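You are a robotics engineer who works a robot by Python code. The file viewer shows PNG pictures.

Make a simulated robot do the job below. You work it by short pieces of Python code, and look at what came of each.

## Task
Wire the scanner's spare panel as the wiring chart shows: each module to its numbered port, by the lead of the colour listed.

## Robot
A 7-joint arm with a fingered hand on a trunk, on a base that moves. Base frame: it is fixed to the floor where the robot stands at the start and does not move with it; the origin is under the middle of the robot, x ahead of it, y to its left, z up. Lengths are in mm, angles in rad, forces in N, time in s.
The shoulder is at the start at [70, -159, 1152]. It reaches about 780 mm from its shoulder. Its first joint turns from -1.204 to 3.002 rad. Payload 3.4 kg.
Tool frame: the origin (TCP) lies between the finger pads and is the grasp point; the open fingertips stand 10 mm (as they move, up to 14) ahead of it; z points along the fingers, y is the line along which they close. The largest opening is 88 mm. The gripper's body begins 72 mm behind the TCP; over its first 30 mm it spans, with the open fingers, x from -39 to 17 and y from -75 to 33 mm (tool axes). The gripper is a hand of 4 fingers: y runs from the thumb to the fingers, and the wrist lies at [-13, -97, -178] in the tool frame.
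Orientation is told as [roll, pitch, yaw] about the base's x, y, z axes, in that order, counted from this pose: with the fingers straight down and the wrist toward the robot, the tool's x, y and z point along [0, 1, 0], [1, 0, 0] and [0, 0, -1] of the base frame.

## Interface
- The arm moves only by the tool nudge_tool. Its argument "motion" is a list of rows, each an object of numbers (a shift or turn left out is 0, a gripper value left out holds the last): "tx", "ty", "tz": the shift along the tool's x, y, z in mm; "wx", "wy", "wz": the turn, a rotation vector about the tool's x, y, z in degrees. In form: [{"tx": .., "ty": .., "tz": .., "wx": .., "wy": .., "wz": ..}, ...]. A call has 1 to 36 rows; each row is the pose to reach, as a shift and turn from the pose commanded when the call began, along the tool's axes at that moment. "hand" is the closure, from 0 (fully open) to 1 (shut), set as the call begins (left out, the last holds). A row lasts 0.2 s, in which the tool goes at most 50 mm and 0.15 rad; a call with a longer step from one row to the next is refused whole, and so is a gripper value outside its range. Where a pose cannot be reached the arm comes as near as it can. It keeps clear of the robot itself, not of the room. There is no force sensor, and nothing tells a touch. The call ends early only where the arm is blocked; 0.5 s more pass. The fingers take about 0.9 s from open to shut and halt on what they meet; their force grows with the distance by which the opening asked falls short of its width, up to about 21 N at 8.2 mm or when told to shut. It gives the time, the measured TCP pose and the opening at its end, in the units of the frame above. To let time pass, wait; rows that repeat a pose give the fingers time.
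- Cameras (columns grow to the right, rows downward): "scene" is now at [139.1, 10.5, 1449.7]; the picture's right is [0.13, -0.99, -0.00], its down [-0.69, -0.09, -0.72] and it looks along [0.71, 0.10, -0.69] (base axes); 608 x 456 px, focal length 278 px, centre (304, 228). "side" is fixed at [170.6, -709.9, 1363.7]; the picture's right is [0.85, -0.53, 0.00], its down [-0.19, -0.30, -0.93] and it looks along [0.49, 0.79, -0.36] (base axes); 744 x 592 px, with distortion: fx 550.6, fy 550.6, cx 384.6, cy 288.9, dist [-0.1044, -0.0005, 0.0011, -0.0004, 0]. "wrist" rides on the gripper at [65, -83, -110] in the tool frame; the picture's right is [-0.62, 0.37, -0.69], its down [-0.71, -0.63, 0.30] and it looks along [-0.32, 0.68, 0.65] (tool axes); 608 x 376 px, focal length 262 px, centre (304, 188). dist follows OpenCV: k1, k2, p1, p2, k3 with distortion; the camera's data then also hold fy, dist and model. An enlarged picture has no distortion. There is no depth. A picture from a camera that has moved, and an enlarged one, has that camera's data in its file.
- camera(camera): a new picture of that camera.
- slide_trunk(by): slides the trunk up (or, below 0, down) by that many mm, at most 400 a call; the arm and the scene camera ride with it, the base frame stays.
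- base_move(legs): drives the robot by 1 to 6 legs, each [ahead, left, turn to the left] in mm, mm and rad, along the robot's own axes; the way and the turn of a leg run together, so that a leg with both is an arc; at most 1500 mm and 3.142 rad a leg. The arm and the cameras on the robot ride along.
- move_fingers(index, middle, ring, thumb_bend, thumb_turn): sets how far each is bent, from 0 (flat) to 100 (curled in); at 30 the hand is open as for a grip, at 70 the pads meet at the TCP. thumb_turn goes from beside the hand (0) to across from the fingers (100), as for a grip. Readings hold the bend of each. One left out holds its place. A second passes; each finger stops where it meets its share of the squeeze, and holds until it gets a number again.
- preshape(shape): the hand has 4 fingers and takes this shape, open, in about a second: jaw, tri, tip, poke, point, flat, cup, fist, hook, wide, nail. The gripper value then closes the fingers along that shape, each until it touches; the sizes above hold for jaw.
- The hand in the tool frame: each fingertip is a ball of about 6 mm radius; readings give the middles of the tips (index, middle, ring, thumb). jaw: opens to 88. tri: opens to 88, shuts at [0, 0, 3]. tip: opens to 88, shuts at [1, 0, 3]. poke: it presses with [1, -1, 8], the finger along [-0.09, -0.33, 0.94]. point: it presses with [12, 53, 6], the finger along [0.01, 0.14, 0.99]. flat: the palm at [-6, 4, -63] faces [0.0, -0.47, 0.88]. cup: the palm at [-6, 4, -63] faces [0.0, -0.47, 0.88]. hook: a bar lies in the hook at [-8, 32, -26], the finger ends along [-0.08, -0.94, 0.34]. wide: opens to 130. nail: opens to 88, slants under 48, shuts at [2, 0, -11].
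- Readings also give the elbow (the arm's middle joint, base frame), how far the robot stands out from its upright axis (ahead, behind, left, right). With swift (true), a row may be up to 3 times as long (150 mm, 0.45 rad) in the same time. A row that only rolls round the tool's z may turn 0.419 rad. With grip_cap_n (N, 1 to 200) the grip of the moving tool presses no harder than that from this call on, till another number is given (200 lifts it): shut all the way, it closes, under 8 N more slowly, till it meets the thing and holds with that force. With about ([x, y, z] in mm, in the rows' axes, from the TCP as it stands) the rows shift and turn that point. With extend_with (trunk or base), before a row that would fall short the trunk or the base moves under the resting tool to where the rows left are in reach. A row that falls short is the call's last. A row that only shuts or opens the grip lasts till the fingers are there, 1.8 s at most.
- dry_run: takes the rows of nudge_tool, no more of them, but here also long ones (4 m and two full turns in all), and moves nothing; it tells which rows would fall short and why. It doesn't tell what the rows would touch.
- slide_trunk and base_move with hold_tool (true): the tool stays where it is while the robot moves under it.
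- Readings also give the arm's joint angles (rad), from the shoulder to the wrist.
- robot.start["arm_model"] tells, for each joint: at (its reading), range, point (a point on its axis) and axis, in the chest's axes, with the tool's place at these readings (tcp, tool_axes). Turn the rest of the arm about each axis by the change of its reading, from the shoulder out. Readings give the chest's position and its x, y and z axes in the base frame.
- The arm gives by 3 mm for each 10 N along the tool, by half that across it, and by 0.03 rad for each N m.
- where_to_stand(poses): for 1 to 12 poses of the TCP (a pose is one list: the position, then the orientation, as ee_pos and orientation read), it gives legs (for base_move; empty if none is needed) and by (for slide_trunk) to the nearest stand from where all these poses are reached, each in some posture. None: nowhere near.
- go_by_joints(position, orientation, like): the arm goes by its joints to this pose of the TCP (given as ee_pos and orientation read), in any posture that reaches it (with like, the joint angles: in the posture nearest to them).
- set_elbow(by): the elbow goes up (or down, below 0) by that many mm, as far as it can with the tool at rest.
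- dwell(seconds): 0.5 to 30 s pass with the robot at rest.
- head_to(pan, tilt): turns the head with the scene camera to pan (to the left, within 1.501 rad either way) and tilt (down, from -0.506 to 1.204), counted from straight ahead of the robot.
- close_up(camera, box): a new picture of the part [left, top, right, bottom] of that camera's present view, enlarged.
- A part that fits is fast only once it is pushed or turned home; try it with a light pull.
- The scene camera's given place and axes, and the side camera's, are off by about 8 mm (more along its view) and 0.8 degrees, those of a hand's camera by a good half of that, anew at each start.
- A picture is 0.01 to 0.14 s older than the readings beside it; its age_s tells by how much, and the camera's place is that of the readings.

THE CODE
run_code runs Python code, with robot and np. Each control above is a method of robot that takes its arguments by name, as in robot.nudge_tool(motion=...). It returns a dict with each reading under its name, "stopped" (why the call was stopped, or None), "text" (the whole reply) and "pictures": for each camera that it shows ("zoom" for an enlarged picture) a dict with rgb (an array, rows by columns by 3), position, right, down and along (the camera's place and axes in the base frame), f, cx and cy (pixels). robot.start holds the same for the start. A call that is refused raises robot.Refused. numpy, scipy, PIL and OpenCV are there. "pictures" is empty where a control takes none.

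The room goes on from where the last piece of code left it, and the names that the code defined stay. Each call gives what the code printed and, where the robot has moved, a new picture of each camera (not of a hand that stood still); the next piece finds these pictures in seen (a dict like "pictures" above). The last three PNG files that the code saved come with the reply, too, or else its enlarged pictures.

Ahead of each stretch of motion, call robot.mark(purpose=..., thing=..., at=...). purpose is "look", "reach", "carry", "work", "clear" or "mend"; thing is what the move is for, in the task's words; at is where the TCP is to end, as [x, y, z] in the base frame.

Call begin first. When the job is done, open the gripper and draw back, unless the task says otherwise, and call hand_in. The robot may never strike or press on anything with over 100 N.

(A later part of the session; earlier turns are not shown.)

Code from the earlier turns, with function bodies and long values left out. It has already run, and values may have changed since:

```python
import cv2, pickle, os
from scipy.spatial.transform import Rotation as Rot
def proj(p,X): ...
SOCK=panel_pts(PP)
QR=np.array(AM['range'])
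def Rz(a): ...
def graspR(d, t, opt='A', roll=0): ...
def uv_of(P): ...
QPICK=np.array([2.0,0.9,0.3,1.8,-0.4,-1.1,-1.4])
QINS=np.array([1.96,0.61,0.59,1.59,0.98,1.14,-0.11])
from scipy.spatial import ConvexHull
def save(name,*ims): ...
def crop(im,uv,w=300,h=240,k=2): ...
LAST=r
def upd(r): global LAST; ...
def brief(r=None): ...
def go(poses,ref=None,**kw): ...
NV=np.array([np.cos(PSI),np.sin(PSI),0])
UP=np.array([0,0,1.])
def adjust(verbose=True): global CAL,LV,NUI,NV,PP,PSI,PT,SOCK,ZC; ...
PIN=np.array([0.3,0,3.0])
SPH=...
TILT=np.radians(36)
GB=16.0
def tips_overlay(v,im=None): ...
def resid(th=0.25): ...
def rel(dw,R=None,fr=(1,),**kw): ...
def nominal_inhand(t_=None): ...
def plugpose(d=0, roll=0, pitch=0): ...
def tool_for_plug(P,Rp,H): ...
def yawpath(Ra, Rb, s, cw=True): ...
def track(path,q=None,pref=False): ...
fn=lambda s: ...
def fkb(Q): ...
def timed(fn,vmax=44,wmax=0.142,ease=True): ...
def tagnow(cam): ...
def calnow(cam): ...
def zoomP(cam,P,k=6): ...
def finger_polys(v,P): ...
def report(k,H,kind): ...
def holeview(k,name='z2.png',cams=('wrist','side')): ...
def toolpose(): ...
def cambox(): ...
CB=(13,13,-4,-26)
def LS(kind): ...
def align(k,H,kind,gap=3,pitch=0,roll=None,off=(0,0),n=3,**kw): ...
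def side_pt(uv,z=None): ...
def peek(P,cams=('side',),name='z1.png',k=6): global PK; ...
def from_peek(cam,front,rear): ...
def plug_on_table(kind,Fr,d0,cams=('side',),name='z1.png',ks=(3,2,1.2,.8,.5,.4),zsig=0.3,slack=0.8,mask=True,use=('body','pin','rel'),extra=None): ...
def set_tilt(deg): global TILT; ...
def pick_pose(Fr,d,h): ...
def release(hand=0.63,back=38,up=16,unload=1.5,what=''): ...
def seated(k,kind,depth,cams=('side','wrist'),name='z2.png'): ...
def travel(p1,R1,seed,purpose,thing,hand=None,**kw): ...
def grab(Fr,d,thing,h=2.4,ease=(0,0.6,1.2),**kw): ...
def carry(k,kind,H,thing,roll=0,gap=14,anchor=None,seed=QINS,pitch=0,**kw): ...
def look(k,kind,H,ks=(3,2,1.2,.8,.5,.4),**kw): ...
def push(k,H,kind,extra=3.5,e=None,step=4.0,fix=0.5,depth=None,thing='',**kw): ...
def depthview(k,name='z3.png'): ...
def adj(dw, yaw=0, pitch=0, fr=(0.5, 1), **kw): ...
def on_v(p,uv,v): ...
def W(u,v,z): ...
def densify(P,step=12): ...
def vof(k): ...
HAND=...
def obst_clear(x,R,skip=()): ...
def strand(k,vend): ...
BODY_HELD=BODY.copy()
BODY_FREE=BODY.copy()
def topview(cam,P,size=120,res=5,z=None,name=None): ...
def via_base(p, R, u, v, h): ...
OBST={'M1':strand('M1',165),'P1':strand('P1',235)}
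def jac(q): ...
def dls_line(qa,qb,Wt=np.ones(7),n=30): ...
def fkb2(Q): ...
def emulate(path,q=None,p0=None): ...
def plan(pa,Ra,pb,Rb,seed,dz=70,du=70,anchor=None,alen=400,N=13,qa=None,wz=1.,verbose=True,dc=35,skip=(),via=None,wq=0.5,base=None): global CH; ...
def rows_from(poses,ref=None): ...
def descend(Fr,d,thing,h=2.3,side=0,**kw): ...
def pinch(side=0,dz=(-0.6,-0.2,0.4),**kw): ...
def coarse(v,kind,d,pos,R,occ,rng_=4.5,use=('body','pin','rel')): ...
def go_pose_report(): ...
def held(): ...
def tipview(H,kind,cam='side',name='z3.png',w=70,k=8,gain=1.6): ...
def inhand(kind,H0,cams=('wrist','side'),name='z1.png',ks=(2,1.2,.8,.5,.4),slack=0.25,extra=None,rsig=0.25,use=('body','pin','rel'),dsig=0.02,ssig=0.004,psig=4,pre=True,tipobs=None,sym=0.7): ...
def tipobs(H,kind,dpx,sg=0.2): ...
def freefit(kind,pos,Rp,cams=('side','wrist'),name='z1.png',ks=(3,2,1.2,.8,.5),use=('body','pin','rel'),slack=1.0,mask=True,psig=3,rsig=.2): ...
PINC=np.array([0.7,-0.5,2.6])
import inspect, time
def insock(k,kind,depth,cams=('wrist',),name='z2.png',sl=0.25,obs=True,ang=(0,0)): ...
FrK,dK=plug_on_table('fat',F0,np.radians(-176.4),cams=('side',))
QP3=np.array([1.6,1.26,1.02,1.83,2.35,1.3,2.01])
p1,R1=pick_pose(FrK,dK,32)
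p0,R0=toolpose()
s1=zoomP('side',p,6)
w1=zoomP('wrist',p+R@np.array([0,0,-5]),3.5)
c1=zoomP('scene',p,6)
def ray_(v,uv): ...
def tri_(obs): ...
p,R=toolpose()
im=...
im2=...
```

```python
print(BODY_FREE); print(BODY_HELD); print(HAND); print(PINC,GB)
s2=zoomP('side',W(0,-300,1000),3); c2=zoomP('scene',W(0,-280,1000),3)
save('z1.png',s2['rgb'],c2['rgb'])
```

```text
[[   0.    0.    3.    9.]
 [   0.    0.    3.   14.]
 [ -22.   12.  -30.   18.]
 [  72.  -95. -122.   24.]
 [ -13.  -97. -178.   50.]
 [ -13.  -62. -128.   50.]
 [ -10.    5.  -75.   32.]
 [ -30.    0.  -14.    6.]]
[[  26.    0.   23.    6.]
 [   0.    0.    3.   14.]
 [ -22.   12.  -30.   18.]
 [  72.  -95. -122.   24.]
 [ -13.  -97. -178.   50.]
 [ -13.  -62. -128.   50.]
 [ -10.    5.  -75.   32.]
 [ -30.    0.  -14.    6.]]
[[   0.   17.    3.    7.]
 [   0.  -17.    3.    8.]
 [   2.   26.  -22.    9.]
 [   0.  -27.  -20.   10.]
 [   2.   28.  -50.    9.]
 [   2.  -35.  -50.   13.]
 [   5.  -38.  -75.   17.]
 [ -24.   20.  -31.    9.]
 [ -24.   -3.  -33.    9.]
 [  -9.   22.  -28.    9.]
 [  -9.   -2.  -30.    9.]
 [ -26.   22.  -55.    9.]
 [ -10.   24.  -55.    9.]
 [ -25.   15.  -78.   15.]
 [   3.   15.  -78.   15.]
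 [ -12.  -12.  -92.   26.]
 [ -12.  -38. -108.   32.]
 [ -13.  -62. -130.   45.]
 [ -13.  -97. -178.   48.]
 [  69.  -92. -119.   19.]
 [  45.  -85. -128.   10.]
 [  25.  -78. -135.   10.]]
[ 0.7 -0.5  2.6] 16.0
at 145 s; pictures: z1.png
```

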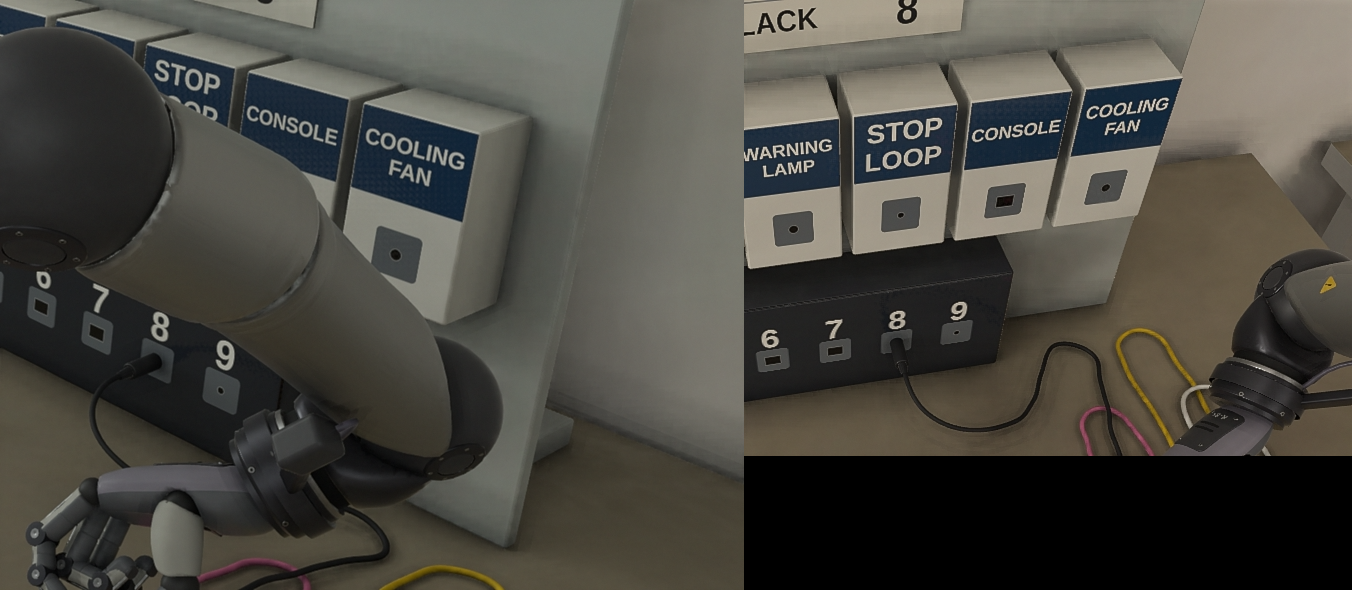

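```python
for n,a,b in [('M8 top front right',(478,134),(1183-744,76)),('M8 top back right',(531,117),(1153-744,38)),('M8 top front left',(362,100),(1085-744,85)),('M8 bottom front right',(446,326),(1138-744,216)),('panel bottom right',(508,547),(1108-744,302))]:
    X,e=tri_([(s2,a),(c2,b)]); print(n,uv_of(X).round(1),X[2].round(1),e)
def on_u(v,uv,u=0):
    o,d=ray_(v,uv); s=(u-uv_of(o)[0])/(d@NV); X=o+s*d; return X
for n,b in [('strip top right',(1012-744,271)),('strip bottom right',(997-744,362)),('M6 bottom',(900-744,247))]:
    X=on_u(c2,b); print(n,uv_of(X).round(1),X[2].round(1))
print(CB)
p,R=toolpose(); CBT=(cambox()-p)@R; print(CBT.round())
for t_ in (15,20,25,30):
    Rh=graspR(0,np.radians(t_),'B'); Y=(CBT-np.array([1.7,0,-11]))@Rh.T+[-16,0,0]
    print(t_,'fwd max',Y[:,0].max().round(),'left',Y[:,1].min().round(),Y[:,1].max().round(),'up',Y[:,2].min().round(),Y[:,2].max().round(),'lowest of those beyond 0',Y[Y[:,0]>0,2].min().round() if (Y[:,0]>0).any() else None)
```

```text
M8 top front right [   0.5 -354.5] 1113.7 [np.float64(0.6), np.float64(0.6)]
M8 top back right [  52.4 -355.1] 1114.0 [np.float64(0.2), np.float64(0.2)]
M8 top front left [   0.8 -283.5] 1115.2 [np.float64(0.7), np.float64(0.7)]
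M8 bottom front right [   1.2 -356. ] 999.1 [np.float64(0.4), np.float64(0.4)]
panel bottom right [  55.3 -390.7] 851.6 [np.float64(0.4), np.float64(0.4)]
strip top right [  -0.  -256.7] 960.7
strip bottom right [  -0.  -259.6] 851.8
M6 bottom [  -0.  -160.5] 1001.4
(13, 13, -4, -26)
[[  86.  -83. -106.]
 [  94.  -98. -121.]
 [  68. -100.  -98.]
 [  75. -115. -113.]
 [  70.  -74. -124.]
 [  78.  -89. -139.]
 [  52.  -90. -116.]
 [  59. -105. -131.]]
15 fwd max 44.0 left 74.0 115.0 up 101.0 143.0 lowest of those beyond 0 101.0
20 fwd max 33.0 left 74.0 115.0 up 105.0 146.0 lowest of those beyond 0 105.0
25 fwd max 21.0 left 74.0 115.0 up 107.0 148.0 lowest of those beyond 0 107.0
30 fwd max 10.0 left 74.0 115.0 up 109.0 148.0 lowest of those beyond 0 125.0
at 145 s; pictures: none, as the robot has not moved
```

```python
def set_grasp(shape,tilt,gb):
    global PIN,GB,SHAPE
    SHAPE=shape; PIN=np.array([1.7,0,-11.]) if shape=='nail' else np.array([.3,0,3.]); GB=float(gb); set_tilt(tilt)
set_grasp('nail',28,19)
FrK,dK=plug_on_table('fat',FrK,dK,cams=('side','scene'))
p1,R1=pick_pose(FrK,dK,2)
p0,R0=toolpose()
print(p1-p0, robot.dry_run(motion=rows_from([(p1,R1)],(p0,R0)))['text'])
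```

```text
plug [ 651.3  -252.72  855.47] uv [-278. -334.] deg -172.7 scale -0.003 slack [-0.64  0.3 ] sd [0.26 0.24 0.26 0.  ] rms 0.81 159
[ -2.224  -1.264 -42.22 ] every row is in reach
fingertips at the last pose, as now bent (base frame): [[668.0, -233.0, 857.0], [692.0, -251.0, 880.0], [708.0, -251.0, 878.0], [673.0, -268.0, 859.0]]
at 145 s; pictures: scene, wrist, side, z1.png
```

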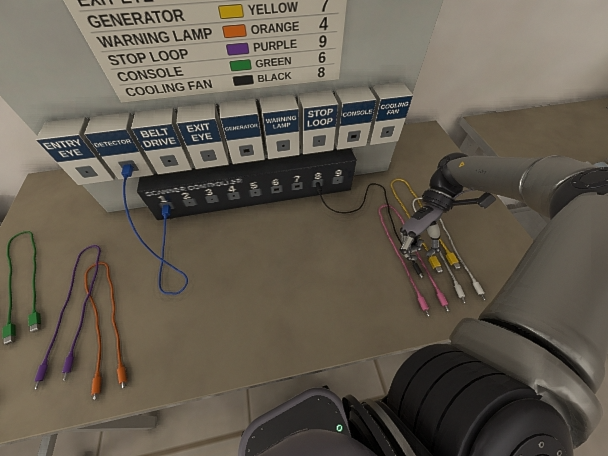

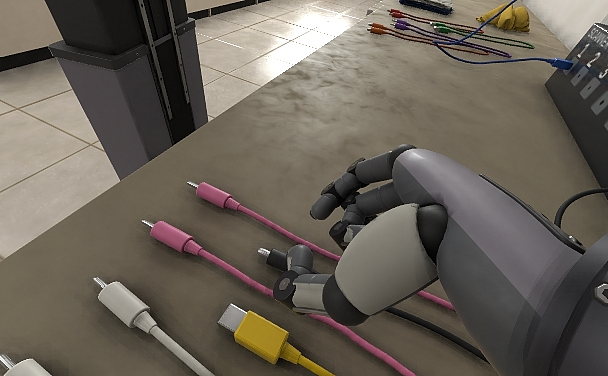

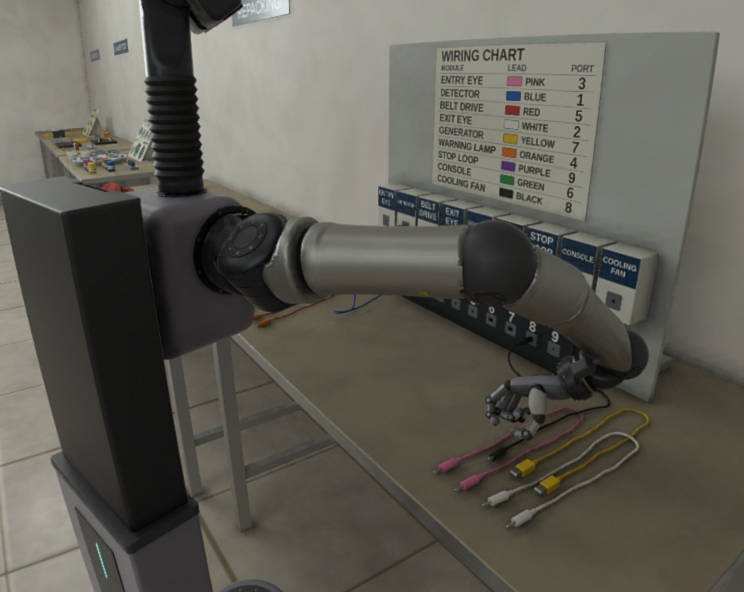

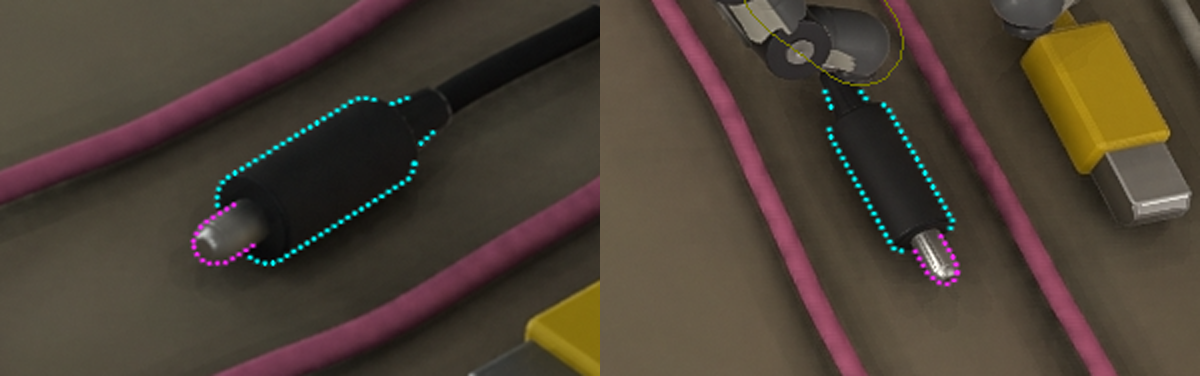

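```python
FrY,dY=plug_on_table('usb',W(-260,-378,ZC),np.radians(-176),cams=('side','scene'))
G=FrK-GB*Rz(dK)[:,0]; Rg=graspR(dK,TILT,'B')
for s_ in (0,13,26):
    X=FrY-s_*Rz(dY)[:,0]-7.4*Rz(dY)[:,1]; print(((X-G)@Rz(dK)).round(1))
```

```text
plug [ 670.58 -296.16  855.62] uv [-262. -378.] deg -176.6 scale 0.009 slack [-0.17  1.03] sd [0.27 0.22 0.26 0.  ] rms 0.64 188
[ 4.9 38.2  0.1]
[-8.1 39.1  0.1]
[-21.   39.9   0.1]
at 145 s; pictures: z1.png
```

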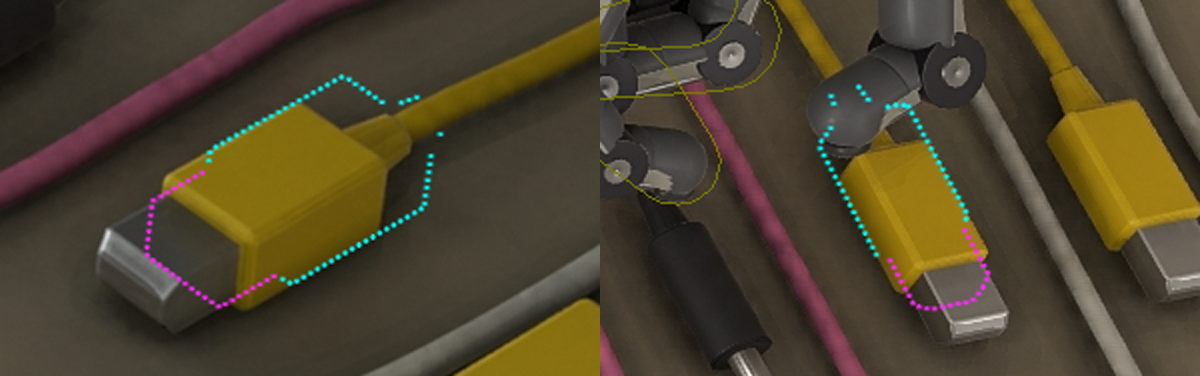

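```python
def finger_polys(v,P):
    p,R=toolpose(); tips=np.array(LAST['fingertips']); out=[]; cy=(R.T@(v['position']-p)); cy=cy[1]/np.linalg.norm(cy)
    L=[]; nail=LAST['shape']=='nail'
    if cy>-0.3:
        if nail: dip=tips[0]+[-1,14.5,-3.7]; L+=[(tips[0],dip,8.5),(dip,tips[0]+[0,27,-22],9)]
        else: L+=[(tips[0],np.array([2,(25+tips[0][1])/2+6,-24]),10.5)]
        L+=[(np.array([-26,22,-31.]),np.array([-24,-2,-30.]),10.5),(np.array([-10,24,-28.]),np.array([-9,0,-27.]),10.5)]
    if cy<0.3:
        if nail: ip=tips[3]+[-.5,-19,-5]; L+=[(tips[3],ip,9),(ip,np.array([0,-30,-40.]),10.5)]
        else: L+=[(tips[3],np.array([0,(-33+tips[3][1])/2-3,-22]),10.5)]
        L+=[(np.array([0,-30,-30.]),np.array([3,-38,-55.]),10.5)]
    for tip,j,r_ in L:
        X=p+np.r_[tip+SPH*7.8,j+SPH*r_]@R.T
        if ((X-v['position'])@v['along']).min()<10: continue
        uv=proj(v,X); out.append(uv[ConvexHull(uv).vertices])
    return out
descend(FrK,dK,'black lead, second plug',h=1.8,side=1.2,hand=0.82,grip_cap_n=8)
def pickview(Fr,d,name='z1.png'):
    G=Fr-GB*Rz(d)[:,0]; s=zoomP('side',G,6); c=zoomP('scene',G,6); w=zoomP('wrist',G,4)
    g=lambda im:np.clip(im.astype(float)*1.5,0,255).astype(np.uint8)
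    save(name,g(crop(s['rgb'],proj(s,G),300,188,2)),g(crop(c['rgb'],proj(c,G),240,150,2.5)),g(w['rgb']))
    p,R=toolpose(); tp=np.array(LAST['fingertips']); print('index,thumb in plug',((p+R@tp[0]-Fr)@Rz(d)).round(1),((p+R@tp[3]-Fr)@Rz(d)).round(1))
pickview(FrK,dK)
```

```text
t 146.9 pos [667.1, -248.5, 847.4] ori [0.489, -0.004, 1.7] gap 16.5 q [2.396, 1.412, 0.079, 1.395, 2.492, 1.47, 1.473] elbow [532.0, -332.6, 1165.0] chest [282.2, 43.8, 1149.0] tips [2.0, 13.6, -10.6] [2.6, -14.8, -12.0]  ["joints allow a turn about the tool's z of: [0.0, -4.538]"]
   err [0.74 1.07 0.64] [0.23 0.05 0.07]
   cam err [-1.18  0.89  0.4 ]
index,thumb in plug [-17.5 -15.8   2. ] [-17.6  12.6   3.4]
at 147 s; pictures: scene, wrist, side, z1.png
```

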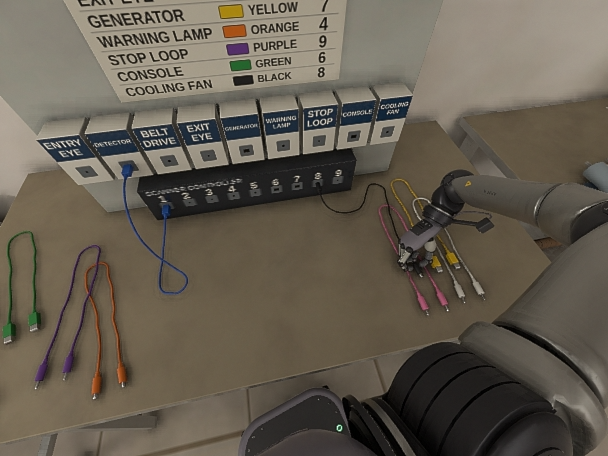

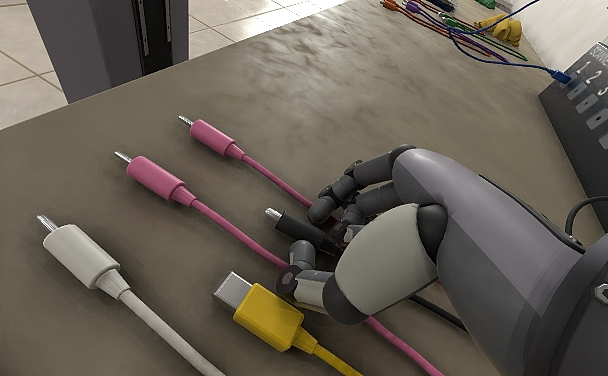

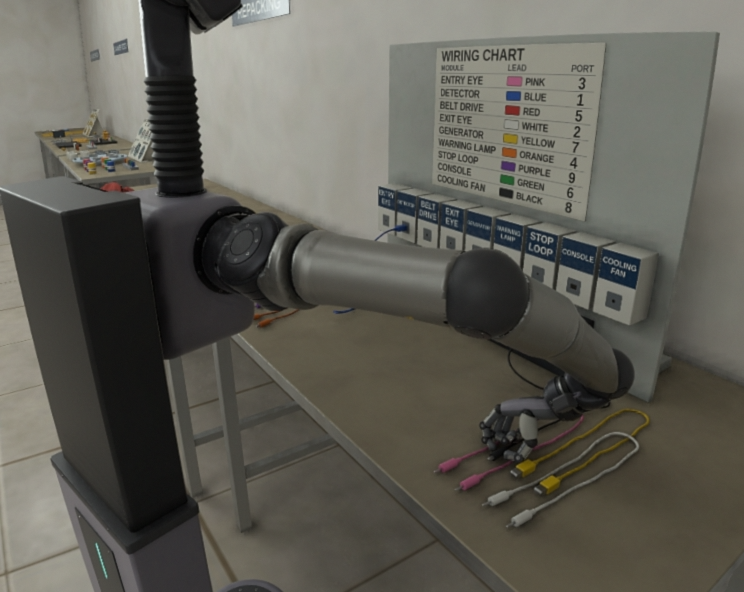

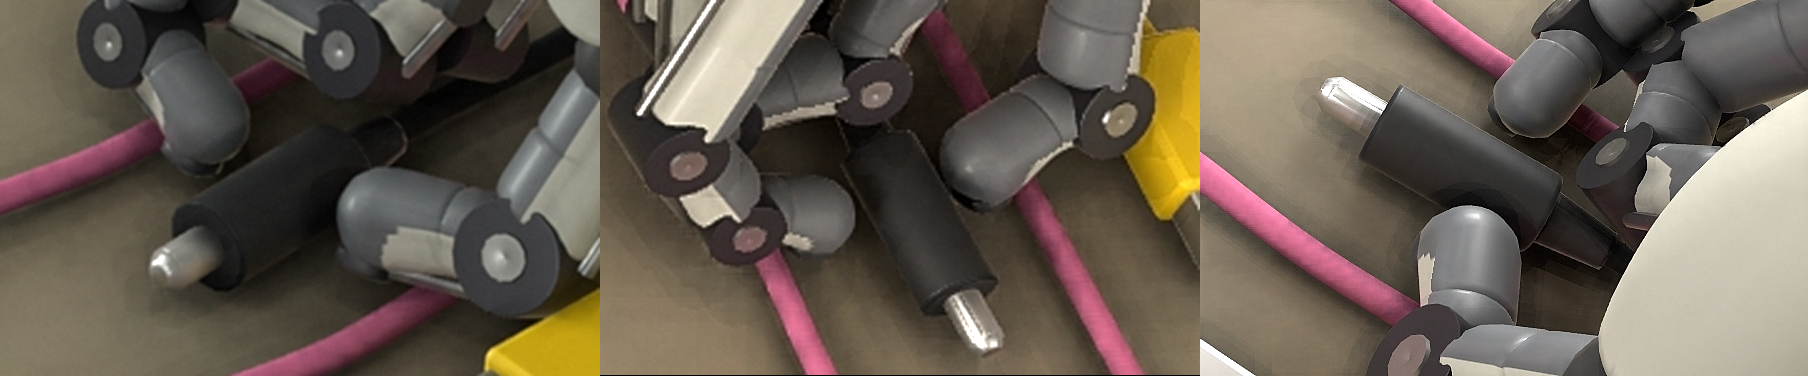

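```python
print(QR)
robot.mark(purpose='reach',thing='black lead, second plug',at=toolpose()[0].tolist())
pinch(side=1.4,dz=(-0.8,-0.8,-0.5),grip_cap_n=8)
pickview(FrK,dK)
```

```text
[[-1.152  2.967]
 [-0.401  2.566]
 [-2.566  2.566]
 [ 0.035  2.513]
 [-2.862  2.862]
 [-2.007  2.007]
 [-3.002  3.002]]
t 148.2 pos [666.7, -250.9, 847.3] ori [0.489, -0.002, 1.7] gap 7.0 q [2.395, 1.412, 0.079, 1.389, 2.491, 1.473, 1.47] elbow [530.1, -333.5, 1166.9] chest [282.1, 44.0, 1149.0] tips [3.0, 7.9, -10.7] [1.4, -10.9, -12.2]  ["joints allow a turn about the tool's z of: [0.0, -4.538]"]
   err [ 1.35 -0.83  0.65] [-0.1  -0.04  0.06]
index,thumb in plug [-16.4  -7.8   1.9] [-18.5  11.    2.4]
at 148 s; pictures: scene, wrist, side, z1.png
```

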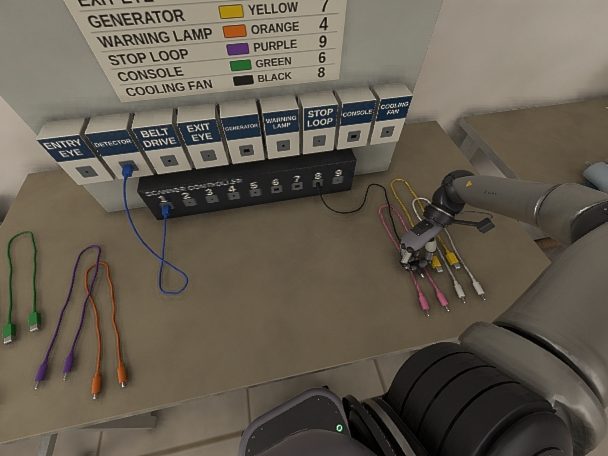

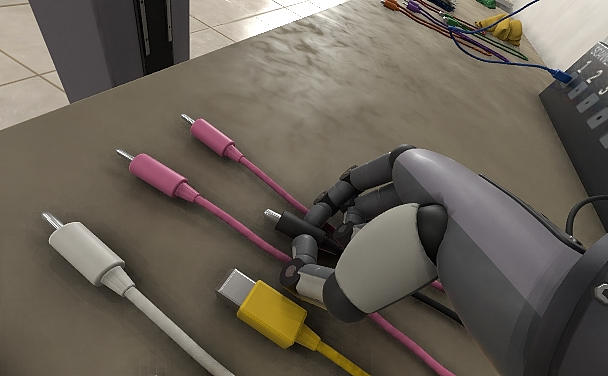

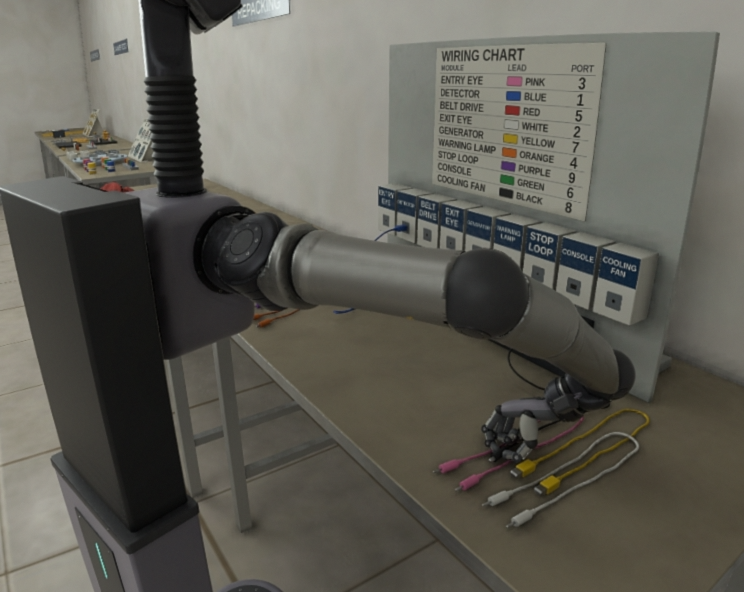

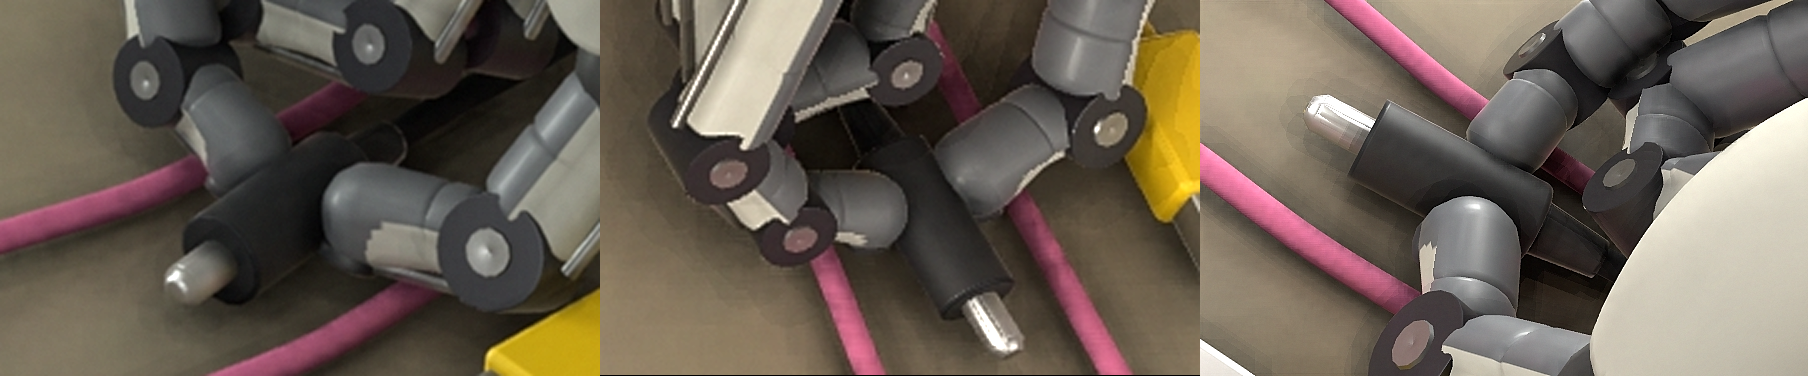

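```python
p,R=toolpose(); H=(R.T@(FrK+1.2*Rz(dK)[:,1]-p),R.T@Rz(dK))
t0=time.time(); H=inhand('fat',H,cams=('wrist','side','scene')); print('fit time',time.time()-t0)
BODY=BODY_HELD
Rp=plugpose(); p2,R2=tool_for_plug(SOCK['M8']-NV*16-Rp[:,0]*LS('fat'),Rp,H)
p0,R0=toolpose()
path2=plan(p0,R0,p2,R2,QINS,verbose=1,anchor=SOCK['P8']-NV*40,alen=420,skip=('P8',))
print(robot.dry_run(motion=rows_from(path2,(p0,R0)))['text'])
```

```text
inhand [16.72 -3.    0.01] roll,pitch,yaw [ 0.1 -0.5  3.2] index,thumb in plug [-17.7  -9.9   3.2] [-18.8   9.    3.7] slack [-0.21 -1.1  -0.62 -0.14] sd [0.09 0.12 0.16] [0.6 0.2 0.2] rms 0.84 216 dims [26.09  5.89  9.41  2.67]
fit time 12.105388879776001
rows 25 cost 6.3 q end [ 2.67  0.97  0.2   1.8   1.24  1.33 -0.5 ] emulated [ 2.67  0.97  0.2   1.8   1.24  1.33 -0.5 ] min margin 0.27 min clear z -14 u 1 lead 377
   0 [-263. -332.] 852.0 dir [-0.99 -0.16  0.  ] clear z -14 u 109 lead 460 cable 284
   4 [-248. -320.] 926.0 dir [-0.79 -0.61 -0.05] clear z 59 u 73 lead 440 cable 262
   8 [-225. -304.] 959.0 dir [-0.35 -0.92 -0.16] clear z 90 u 74 lead 430 cable 240
   12 [-201. -296.] 970.0 dir [ 0.19 -0.97 -0.17] clear z 101 u 92 lead 413 cable 221
   16 [-174. -297.] 985.0 dir [ 0.66 -0.75 -0.05] clear z 119 u 84 lead 384 cable 209
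   20 [-108. -310.] 1009.0 dir [ 0.95 -0.32  0.03] clear z 143 u 47 lead 388 cable 196
   24 [ -40. -322.] 1023.0 dir [ 1.    0.01 -0.01] clear z 157 u 1 lead 426 cable 203
every row is in reach
fingertips at the last pose, as now bent (base frame): [[887.0, -233.0, 1035.0], [863.0, -222.0, 1061.0], [847.0, -219.0, 1059.0], [886.0, -214.0, 1036.0]]
at 148 s; pictures: scene, wrist, side, z1.png
```

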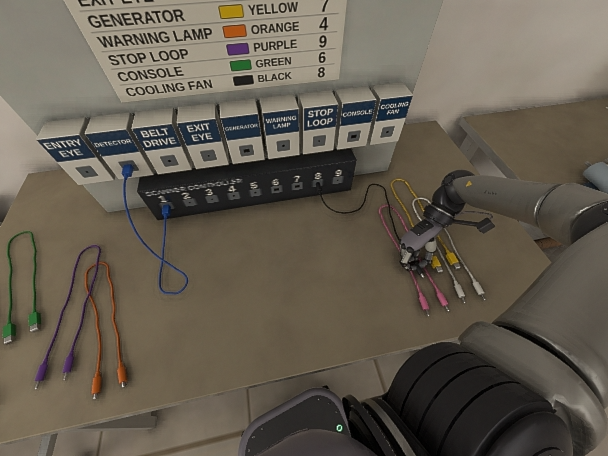

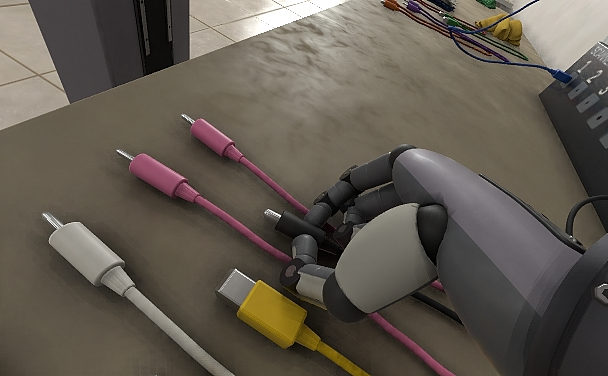

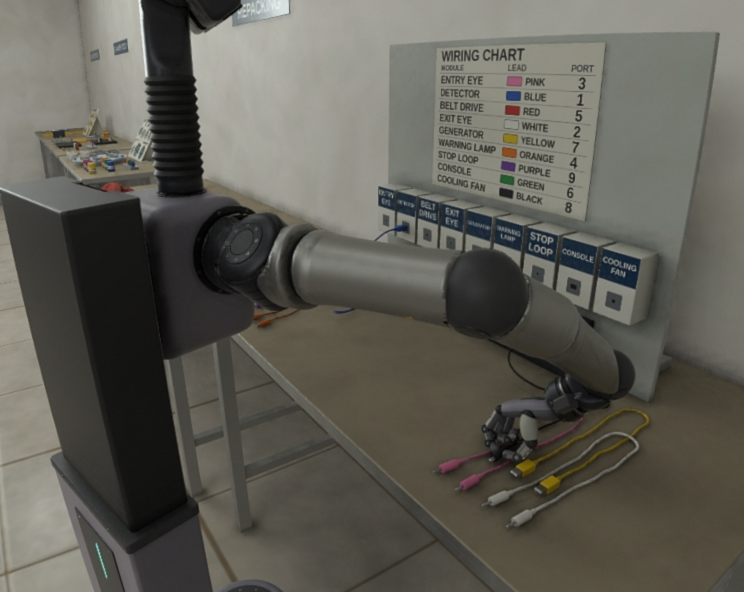

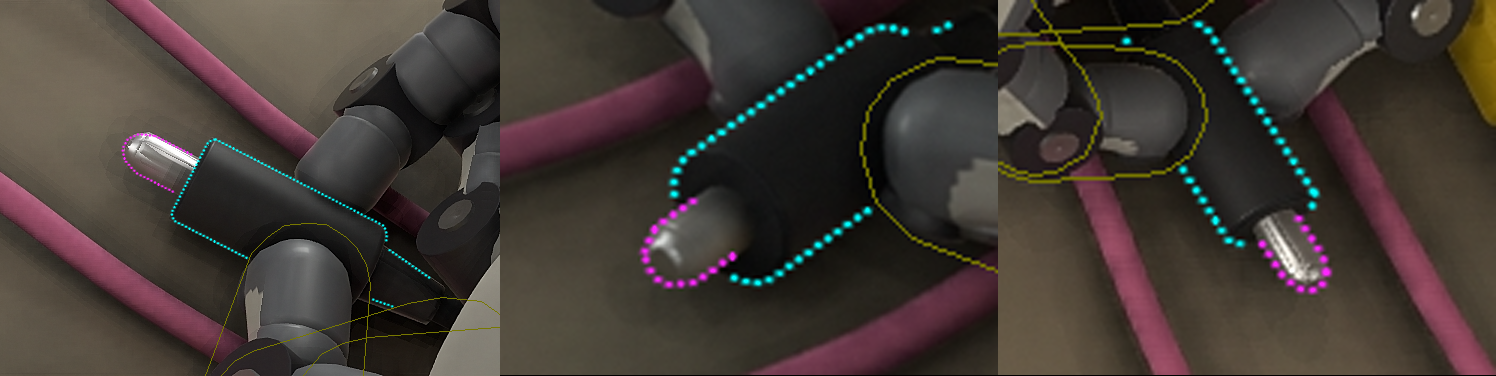

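```python
def setbody():
    global BODY_FREE,BODY_HELD
    base=[[-22,12,-30,18],[72,-95,-122,24],[-13,-97,-178,50],[-13,-62,-128,50],[-10,5,-75,32]]
    Hn=nominal_inhand(); tip=Hn[0]+Hn[1][:,0]*10
    if SHAPE=='nail':
        base[0]=[-18,10,-33,15]; f=[[1.7,16,-11,7.5],[1.7,-16,-11,7.5],[0,30,-14,7],[0,-35,-17,7]]
        BODY_FREE=np.array(f+base,float); BODY_HELD=np.array([list(tip)+[6],list(Hn[0]-Hn[1][:,0]*40)+[6]]+f+base,float)
    else:
        BODY_FREE=np.array([[0,0,3,9],[0,0,3,14]]+base+[[-30,0,-14,6]],float); BODY_HELD=np.array([list(tip)+[6],[0,0,3,14]]+base+[[-30,0,-14,6]],float)
setbody()
def carry(k,kind,H,thing,roll=0,gap=14,anchor=None,seed=QINS,pitch=0,lift=14,dry=False,cap=None,**kw):
    global BODY
    BODY=BODY_HELD
    Rp=plugpose(0,np.radians(roll),-np.radians(pitch)); p1,R1=tool_for_plug(SOCK[k]-NV*gap-Rp[:,0]*LS(kind),Rp,H)
    p0,R0=toolpose(); kw.setdefault('verbose',1 if dry else .1)
    path=([(p0+UP*lift*.3,R0),(p0+UP*lift,R0)] if lift else [])+plan(p0+UP*lift,R0,p1,R1,seed,anchor=None if anchor is None else SOCK[anchor]-NV*40,**kw)
    d=robot.dry_run(motion=rows_from(path[:36],(p0,R0))); carry.path=path
    if dry or 'every row' not in d['text'] or len(path)>36: print('NOT MOVED',len(path),d['text'][:300]); return False
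    robot.mark(purpose='carry',thing=thing,at=np.array(p1).tolist()); go(path,ref=(p0,R0),**({} if cap is None else dict(grip_cap_n=cap))); return True
if carry('M8','fat',H,'black lead, plug to COOLING FAN',gap=15,anchor='P8',alen=420,skip=('P8',)):
    H=look('M8','fat',H,cams=('wrist','side'))
```

```text
rows 25 cost 5.1 q end [ 2.68  0.93  0.16  1.79  1.27  1.3  -0.49] emulated [ 2.68  0.93  0.16  1.79  1.27  1.3  -0.49] min margin 0.29 min clear z 17 u 3 lead 395
t 154.2 pos [890.6, -225.2, 1023.3] ori [0.485, -0.005, -1.562] gap 5.3 q [2.674, 0.925, 0.166, 1.796, 1.269, 1.299, -0.483] elbow [562.5, -260.0, 1291.7] chest [282.6, 44.2, 1149.3] tips [2.7, 7.5, -10.4] [2.0, -11.8, -12.5]  ["joints allow a turn about the tool's z of: [4.363, -1.745]"]
   err [ 1.49  0.93 -0.03] [-0.18 -0.24  0.08]
wrist154.2 saw ['M8']
nuisance [ 0.04  0.4  -0.01] [-0.5  0.  -0.1]
inhand [17.48 -2.98 -0.17] roll,pitch,yaw [ 0.   0.  -1.8] index,thumb in plug [-17.5 -11.    2.1] [-19.7   8.2   3.6] slack [ 0.07 -0.06] sd [0.12 0.18 0.25] [0.6 0.8 0.6] rms 0.62 104 dims [26.05  5.87  9.41  2.69]
tip from socket (in,left,up) [-13.83  -0.45   1.26] face [-23.2    0.38   1.31] yaw left -5.0 pitch up -0.3 roll -0.3
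at 154 s; pictures: scene, wrist, side, z1.png, z2.png
```

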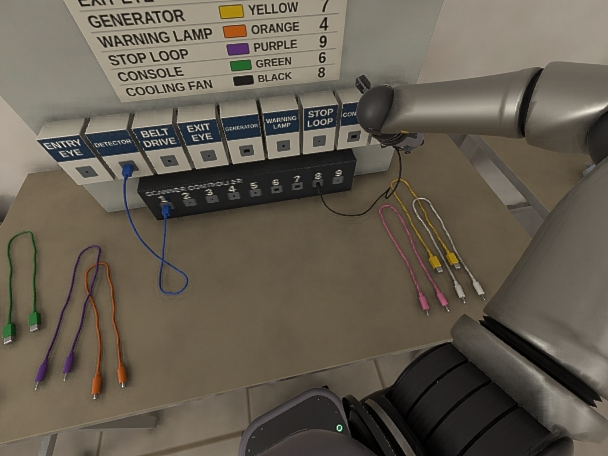

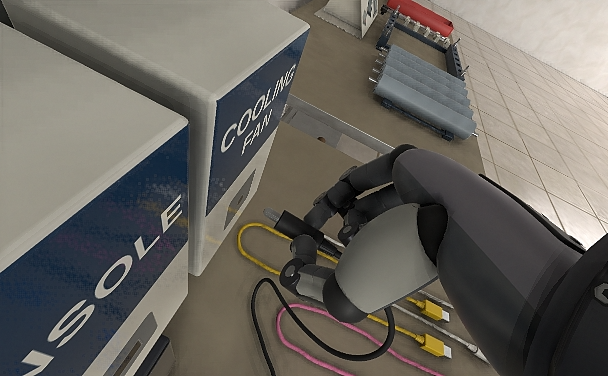

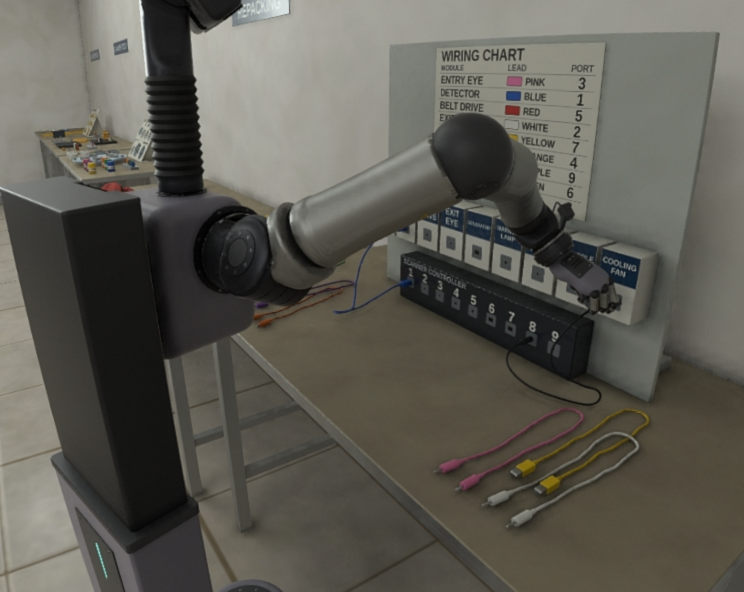

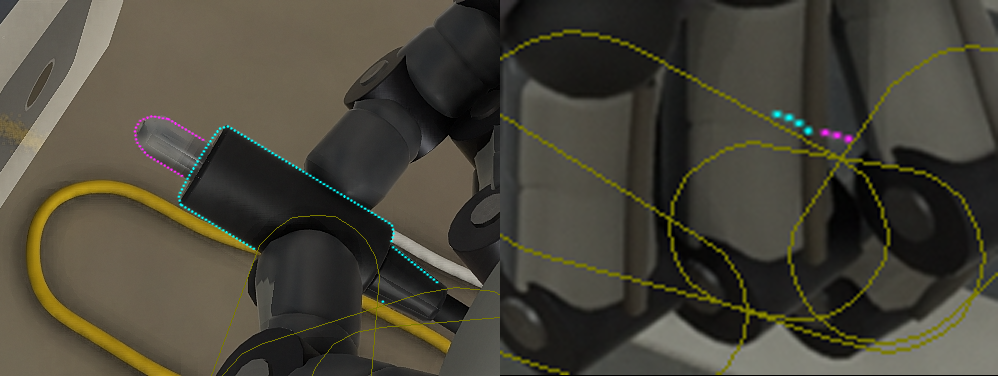

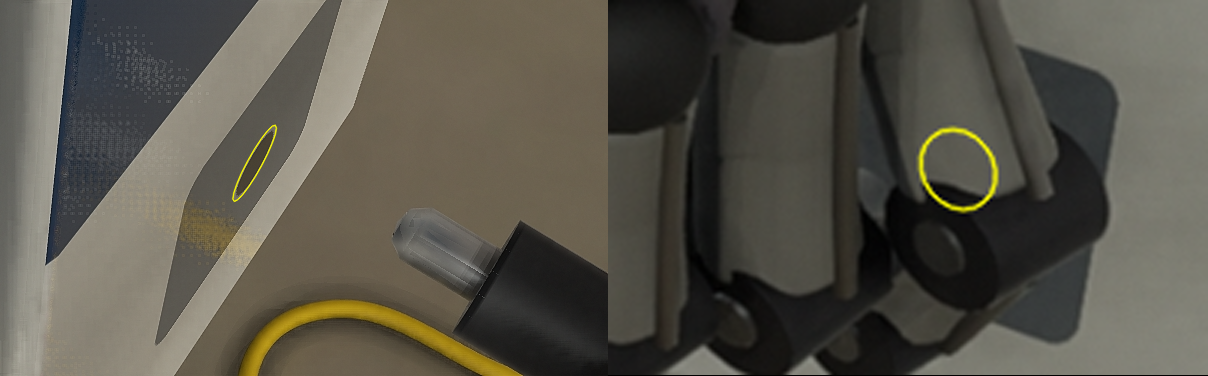

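```python
tipview(H,'fat','side',name='z1.png',w=70,k=8)
c=zoomP('scene',SOCK['M8']-NV*20,6); save('z2.png',np.clip(c['rgb']*1.4,0,255).astype(np.uint8))
```

```text
px per mm 28.3
at 154 s; pictures: z1.png, z2.png
```

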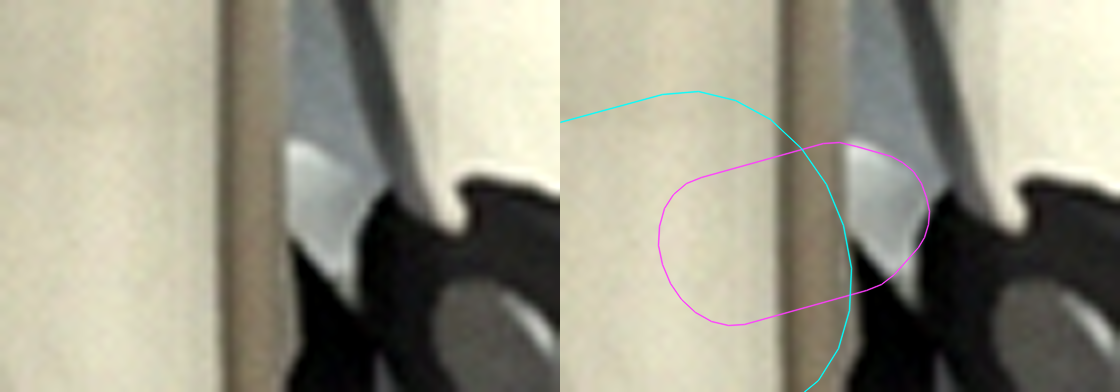

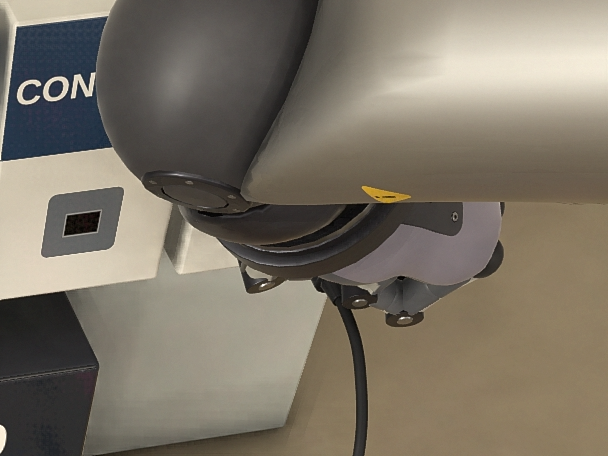

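```python
robot.mark(purpose='carry',thing='black lead, plug to COOLING FAN',at=(toolpose()[0]+NV*11).tolist())
align('M8',H,'fat',gap=2.5,n=3)
H=look('M8','fat',H,cams=('wrist',))
tipview(H,'fat','side',name='z3.png',w=70,k=8)
```

```text
t 155.3 pos [902.6, -225.9, 1022.0] ori [0.488, -0.003, -1.469] gap 5.3 q [2.669, 0.965, 0.171, 1.78, 1.21, 1.236, -0.56] elbow [558.6, -267.4, 1285.0] chest [283.0, 43.8, 1153.0] tips [2.7, 7.5, -10.4] [2.0, -11.8, -12.5]  ["joints allow a turn about the tool's z of: [4.363, -1.396]"]
   err [ 1.17  0.81 -0.7 ] [0.19 0.07 0.39]
wrist155.3 saw ['M8']
nuisance [0.07 0.06 0.01] [-0.1  0.1 -0. ]
inhand [17.54 -3.36 -0.71] roll,pitch,yaw [-0.1 -4.2  1.2] index,thumb in plug [-17.7 -10.5   2.9] [-18.8   8.8   4.5] slack [] sd [0.27 0.41 0.54] [0.6 1.1 0.8] rms 0.58 93 dims [26.03  5.86  9.4   2.68]
tip from socket (in,left,up) [-2.24  0.66  0.13] face [-11.61   0.1   -0.57] yaw left 3.4 pitch up 4.2 roll -0.4
px per mm 28.0
at 155 s; pictures: scene, wrist, side, z1.png, z2.png, z3.png
```

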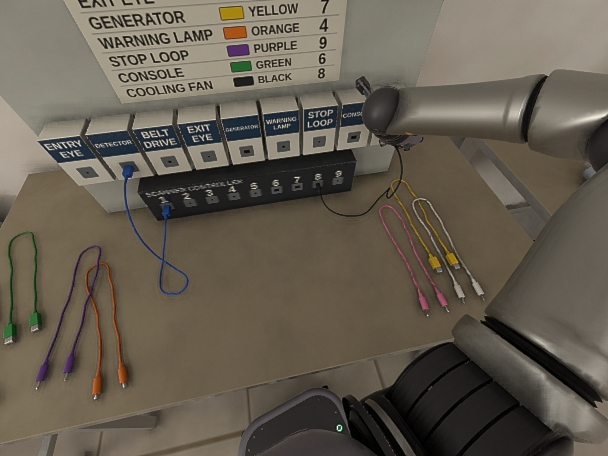

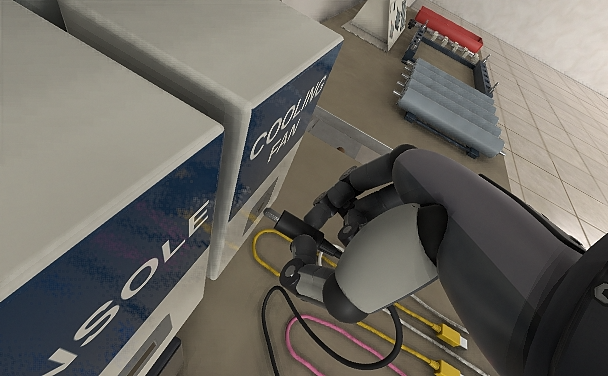

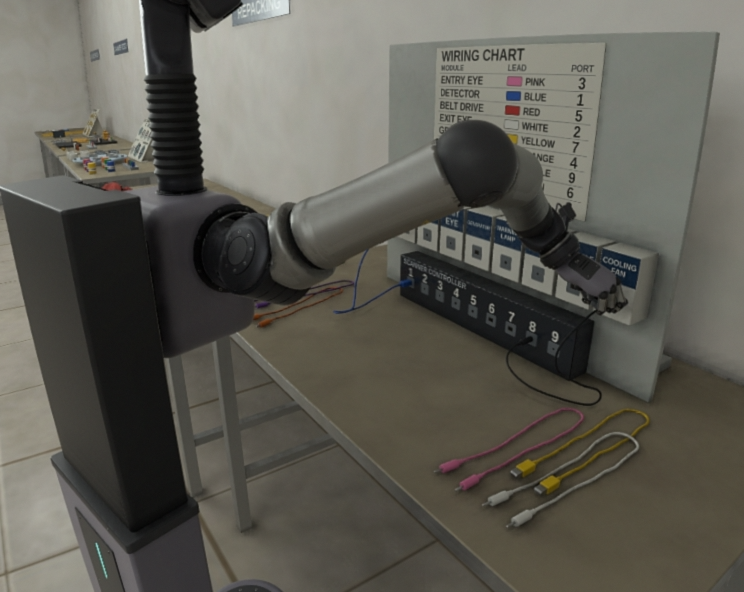

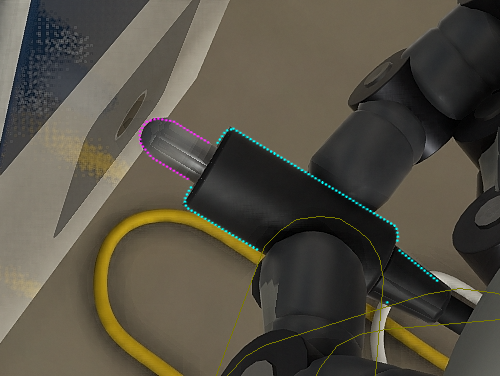

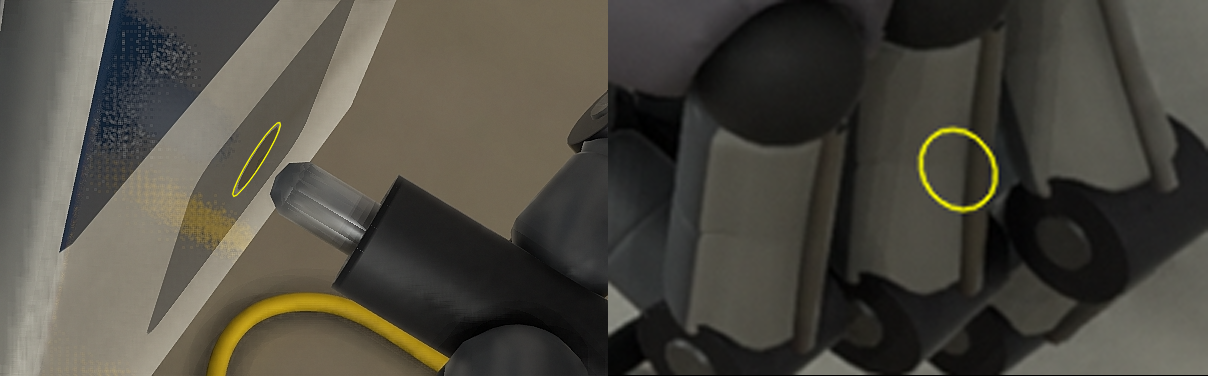

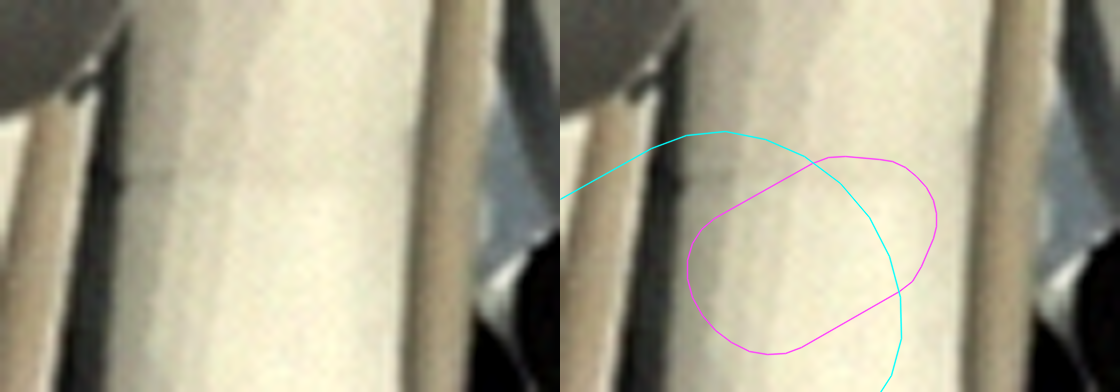

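```python
tipH=H[0]+LS('fat')*H[1][:,0]; Rn=nominal_inhand()[1]; Rm=Rn@Rot.from_rotvec(np.radians([0,-2,-0.4])).as_matrix()
H=(tipH-LS('fat')*Rm[:,0],Rm); e=report('M8',H,'fat')
push('M8',H,'fat',extra=3.5,e=[e[0],0.5,0.0],step=3.5,thing='black lead, plug into COOLING FAN',grip_cap_n=14)
Hs=insock('M8','fat',9,obs=False,sl=0.4)
```

```text
tip from socket (in,left,up) [-2.24  0.66  0.13] face [-11.64   0.37  -0.21] yaw left 1.8 pitch up 2.1 roll -0.3
t 157.1 pos [912.6, -224.5, 1024.3] ori [0.489, -0.002, -1.488] gap 4.4 q [2.602, 0.93, 0.213, 1.709, 1.246, 1.223, -0.571] elbow [569.3, -260.3, 1288.4] chest [280.1, 44.4, 1152.1] tips [2.7, 7.5, -10.4] [-0.4, -10.9, -11.4]  ["joints allow a turn about the tool's z of: [4.363, -1.396]"]
   lag (in,left,up) [ 5.47  0.14 -0.08]
insock M8 depth 8.39 gap 1.02 pitch up,yaw left [-7.4 -3.2] slack [-0.38  0.78] rms 0.77 67 index,thumb in plug [-17.8 -12.1  -0.5] [-22.3   6.   -1.7]
at 157 s; pictures: scene, wrist, side, z2.png
```

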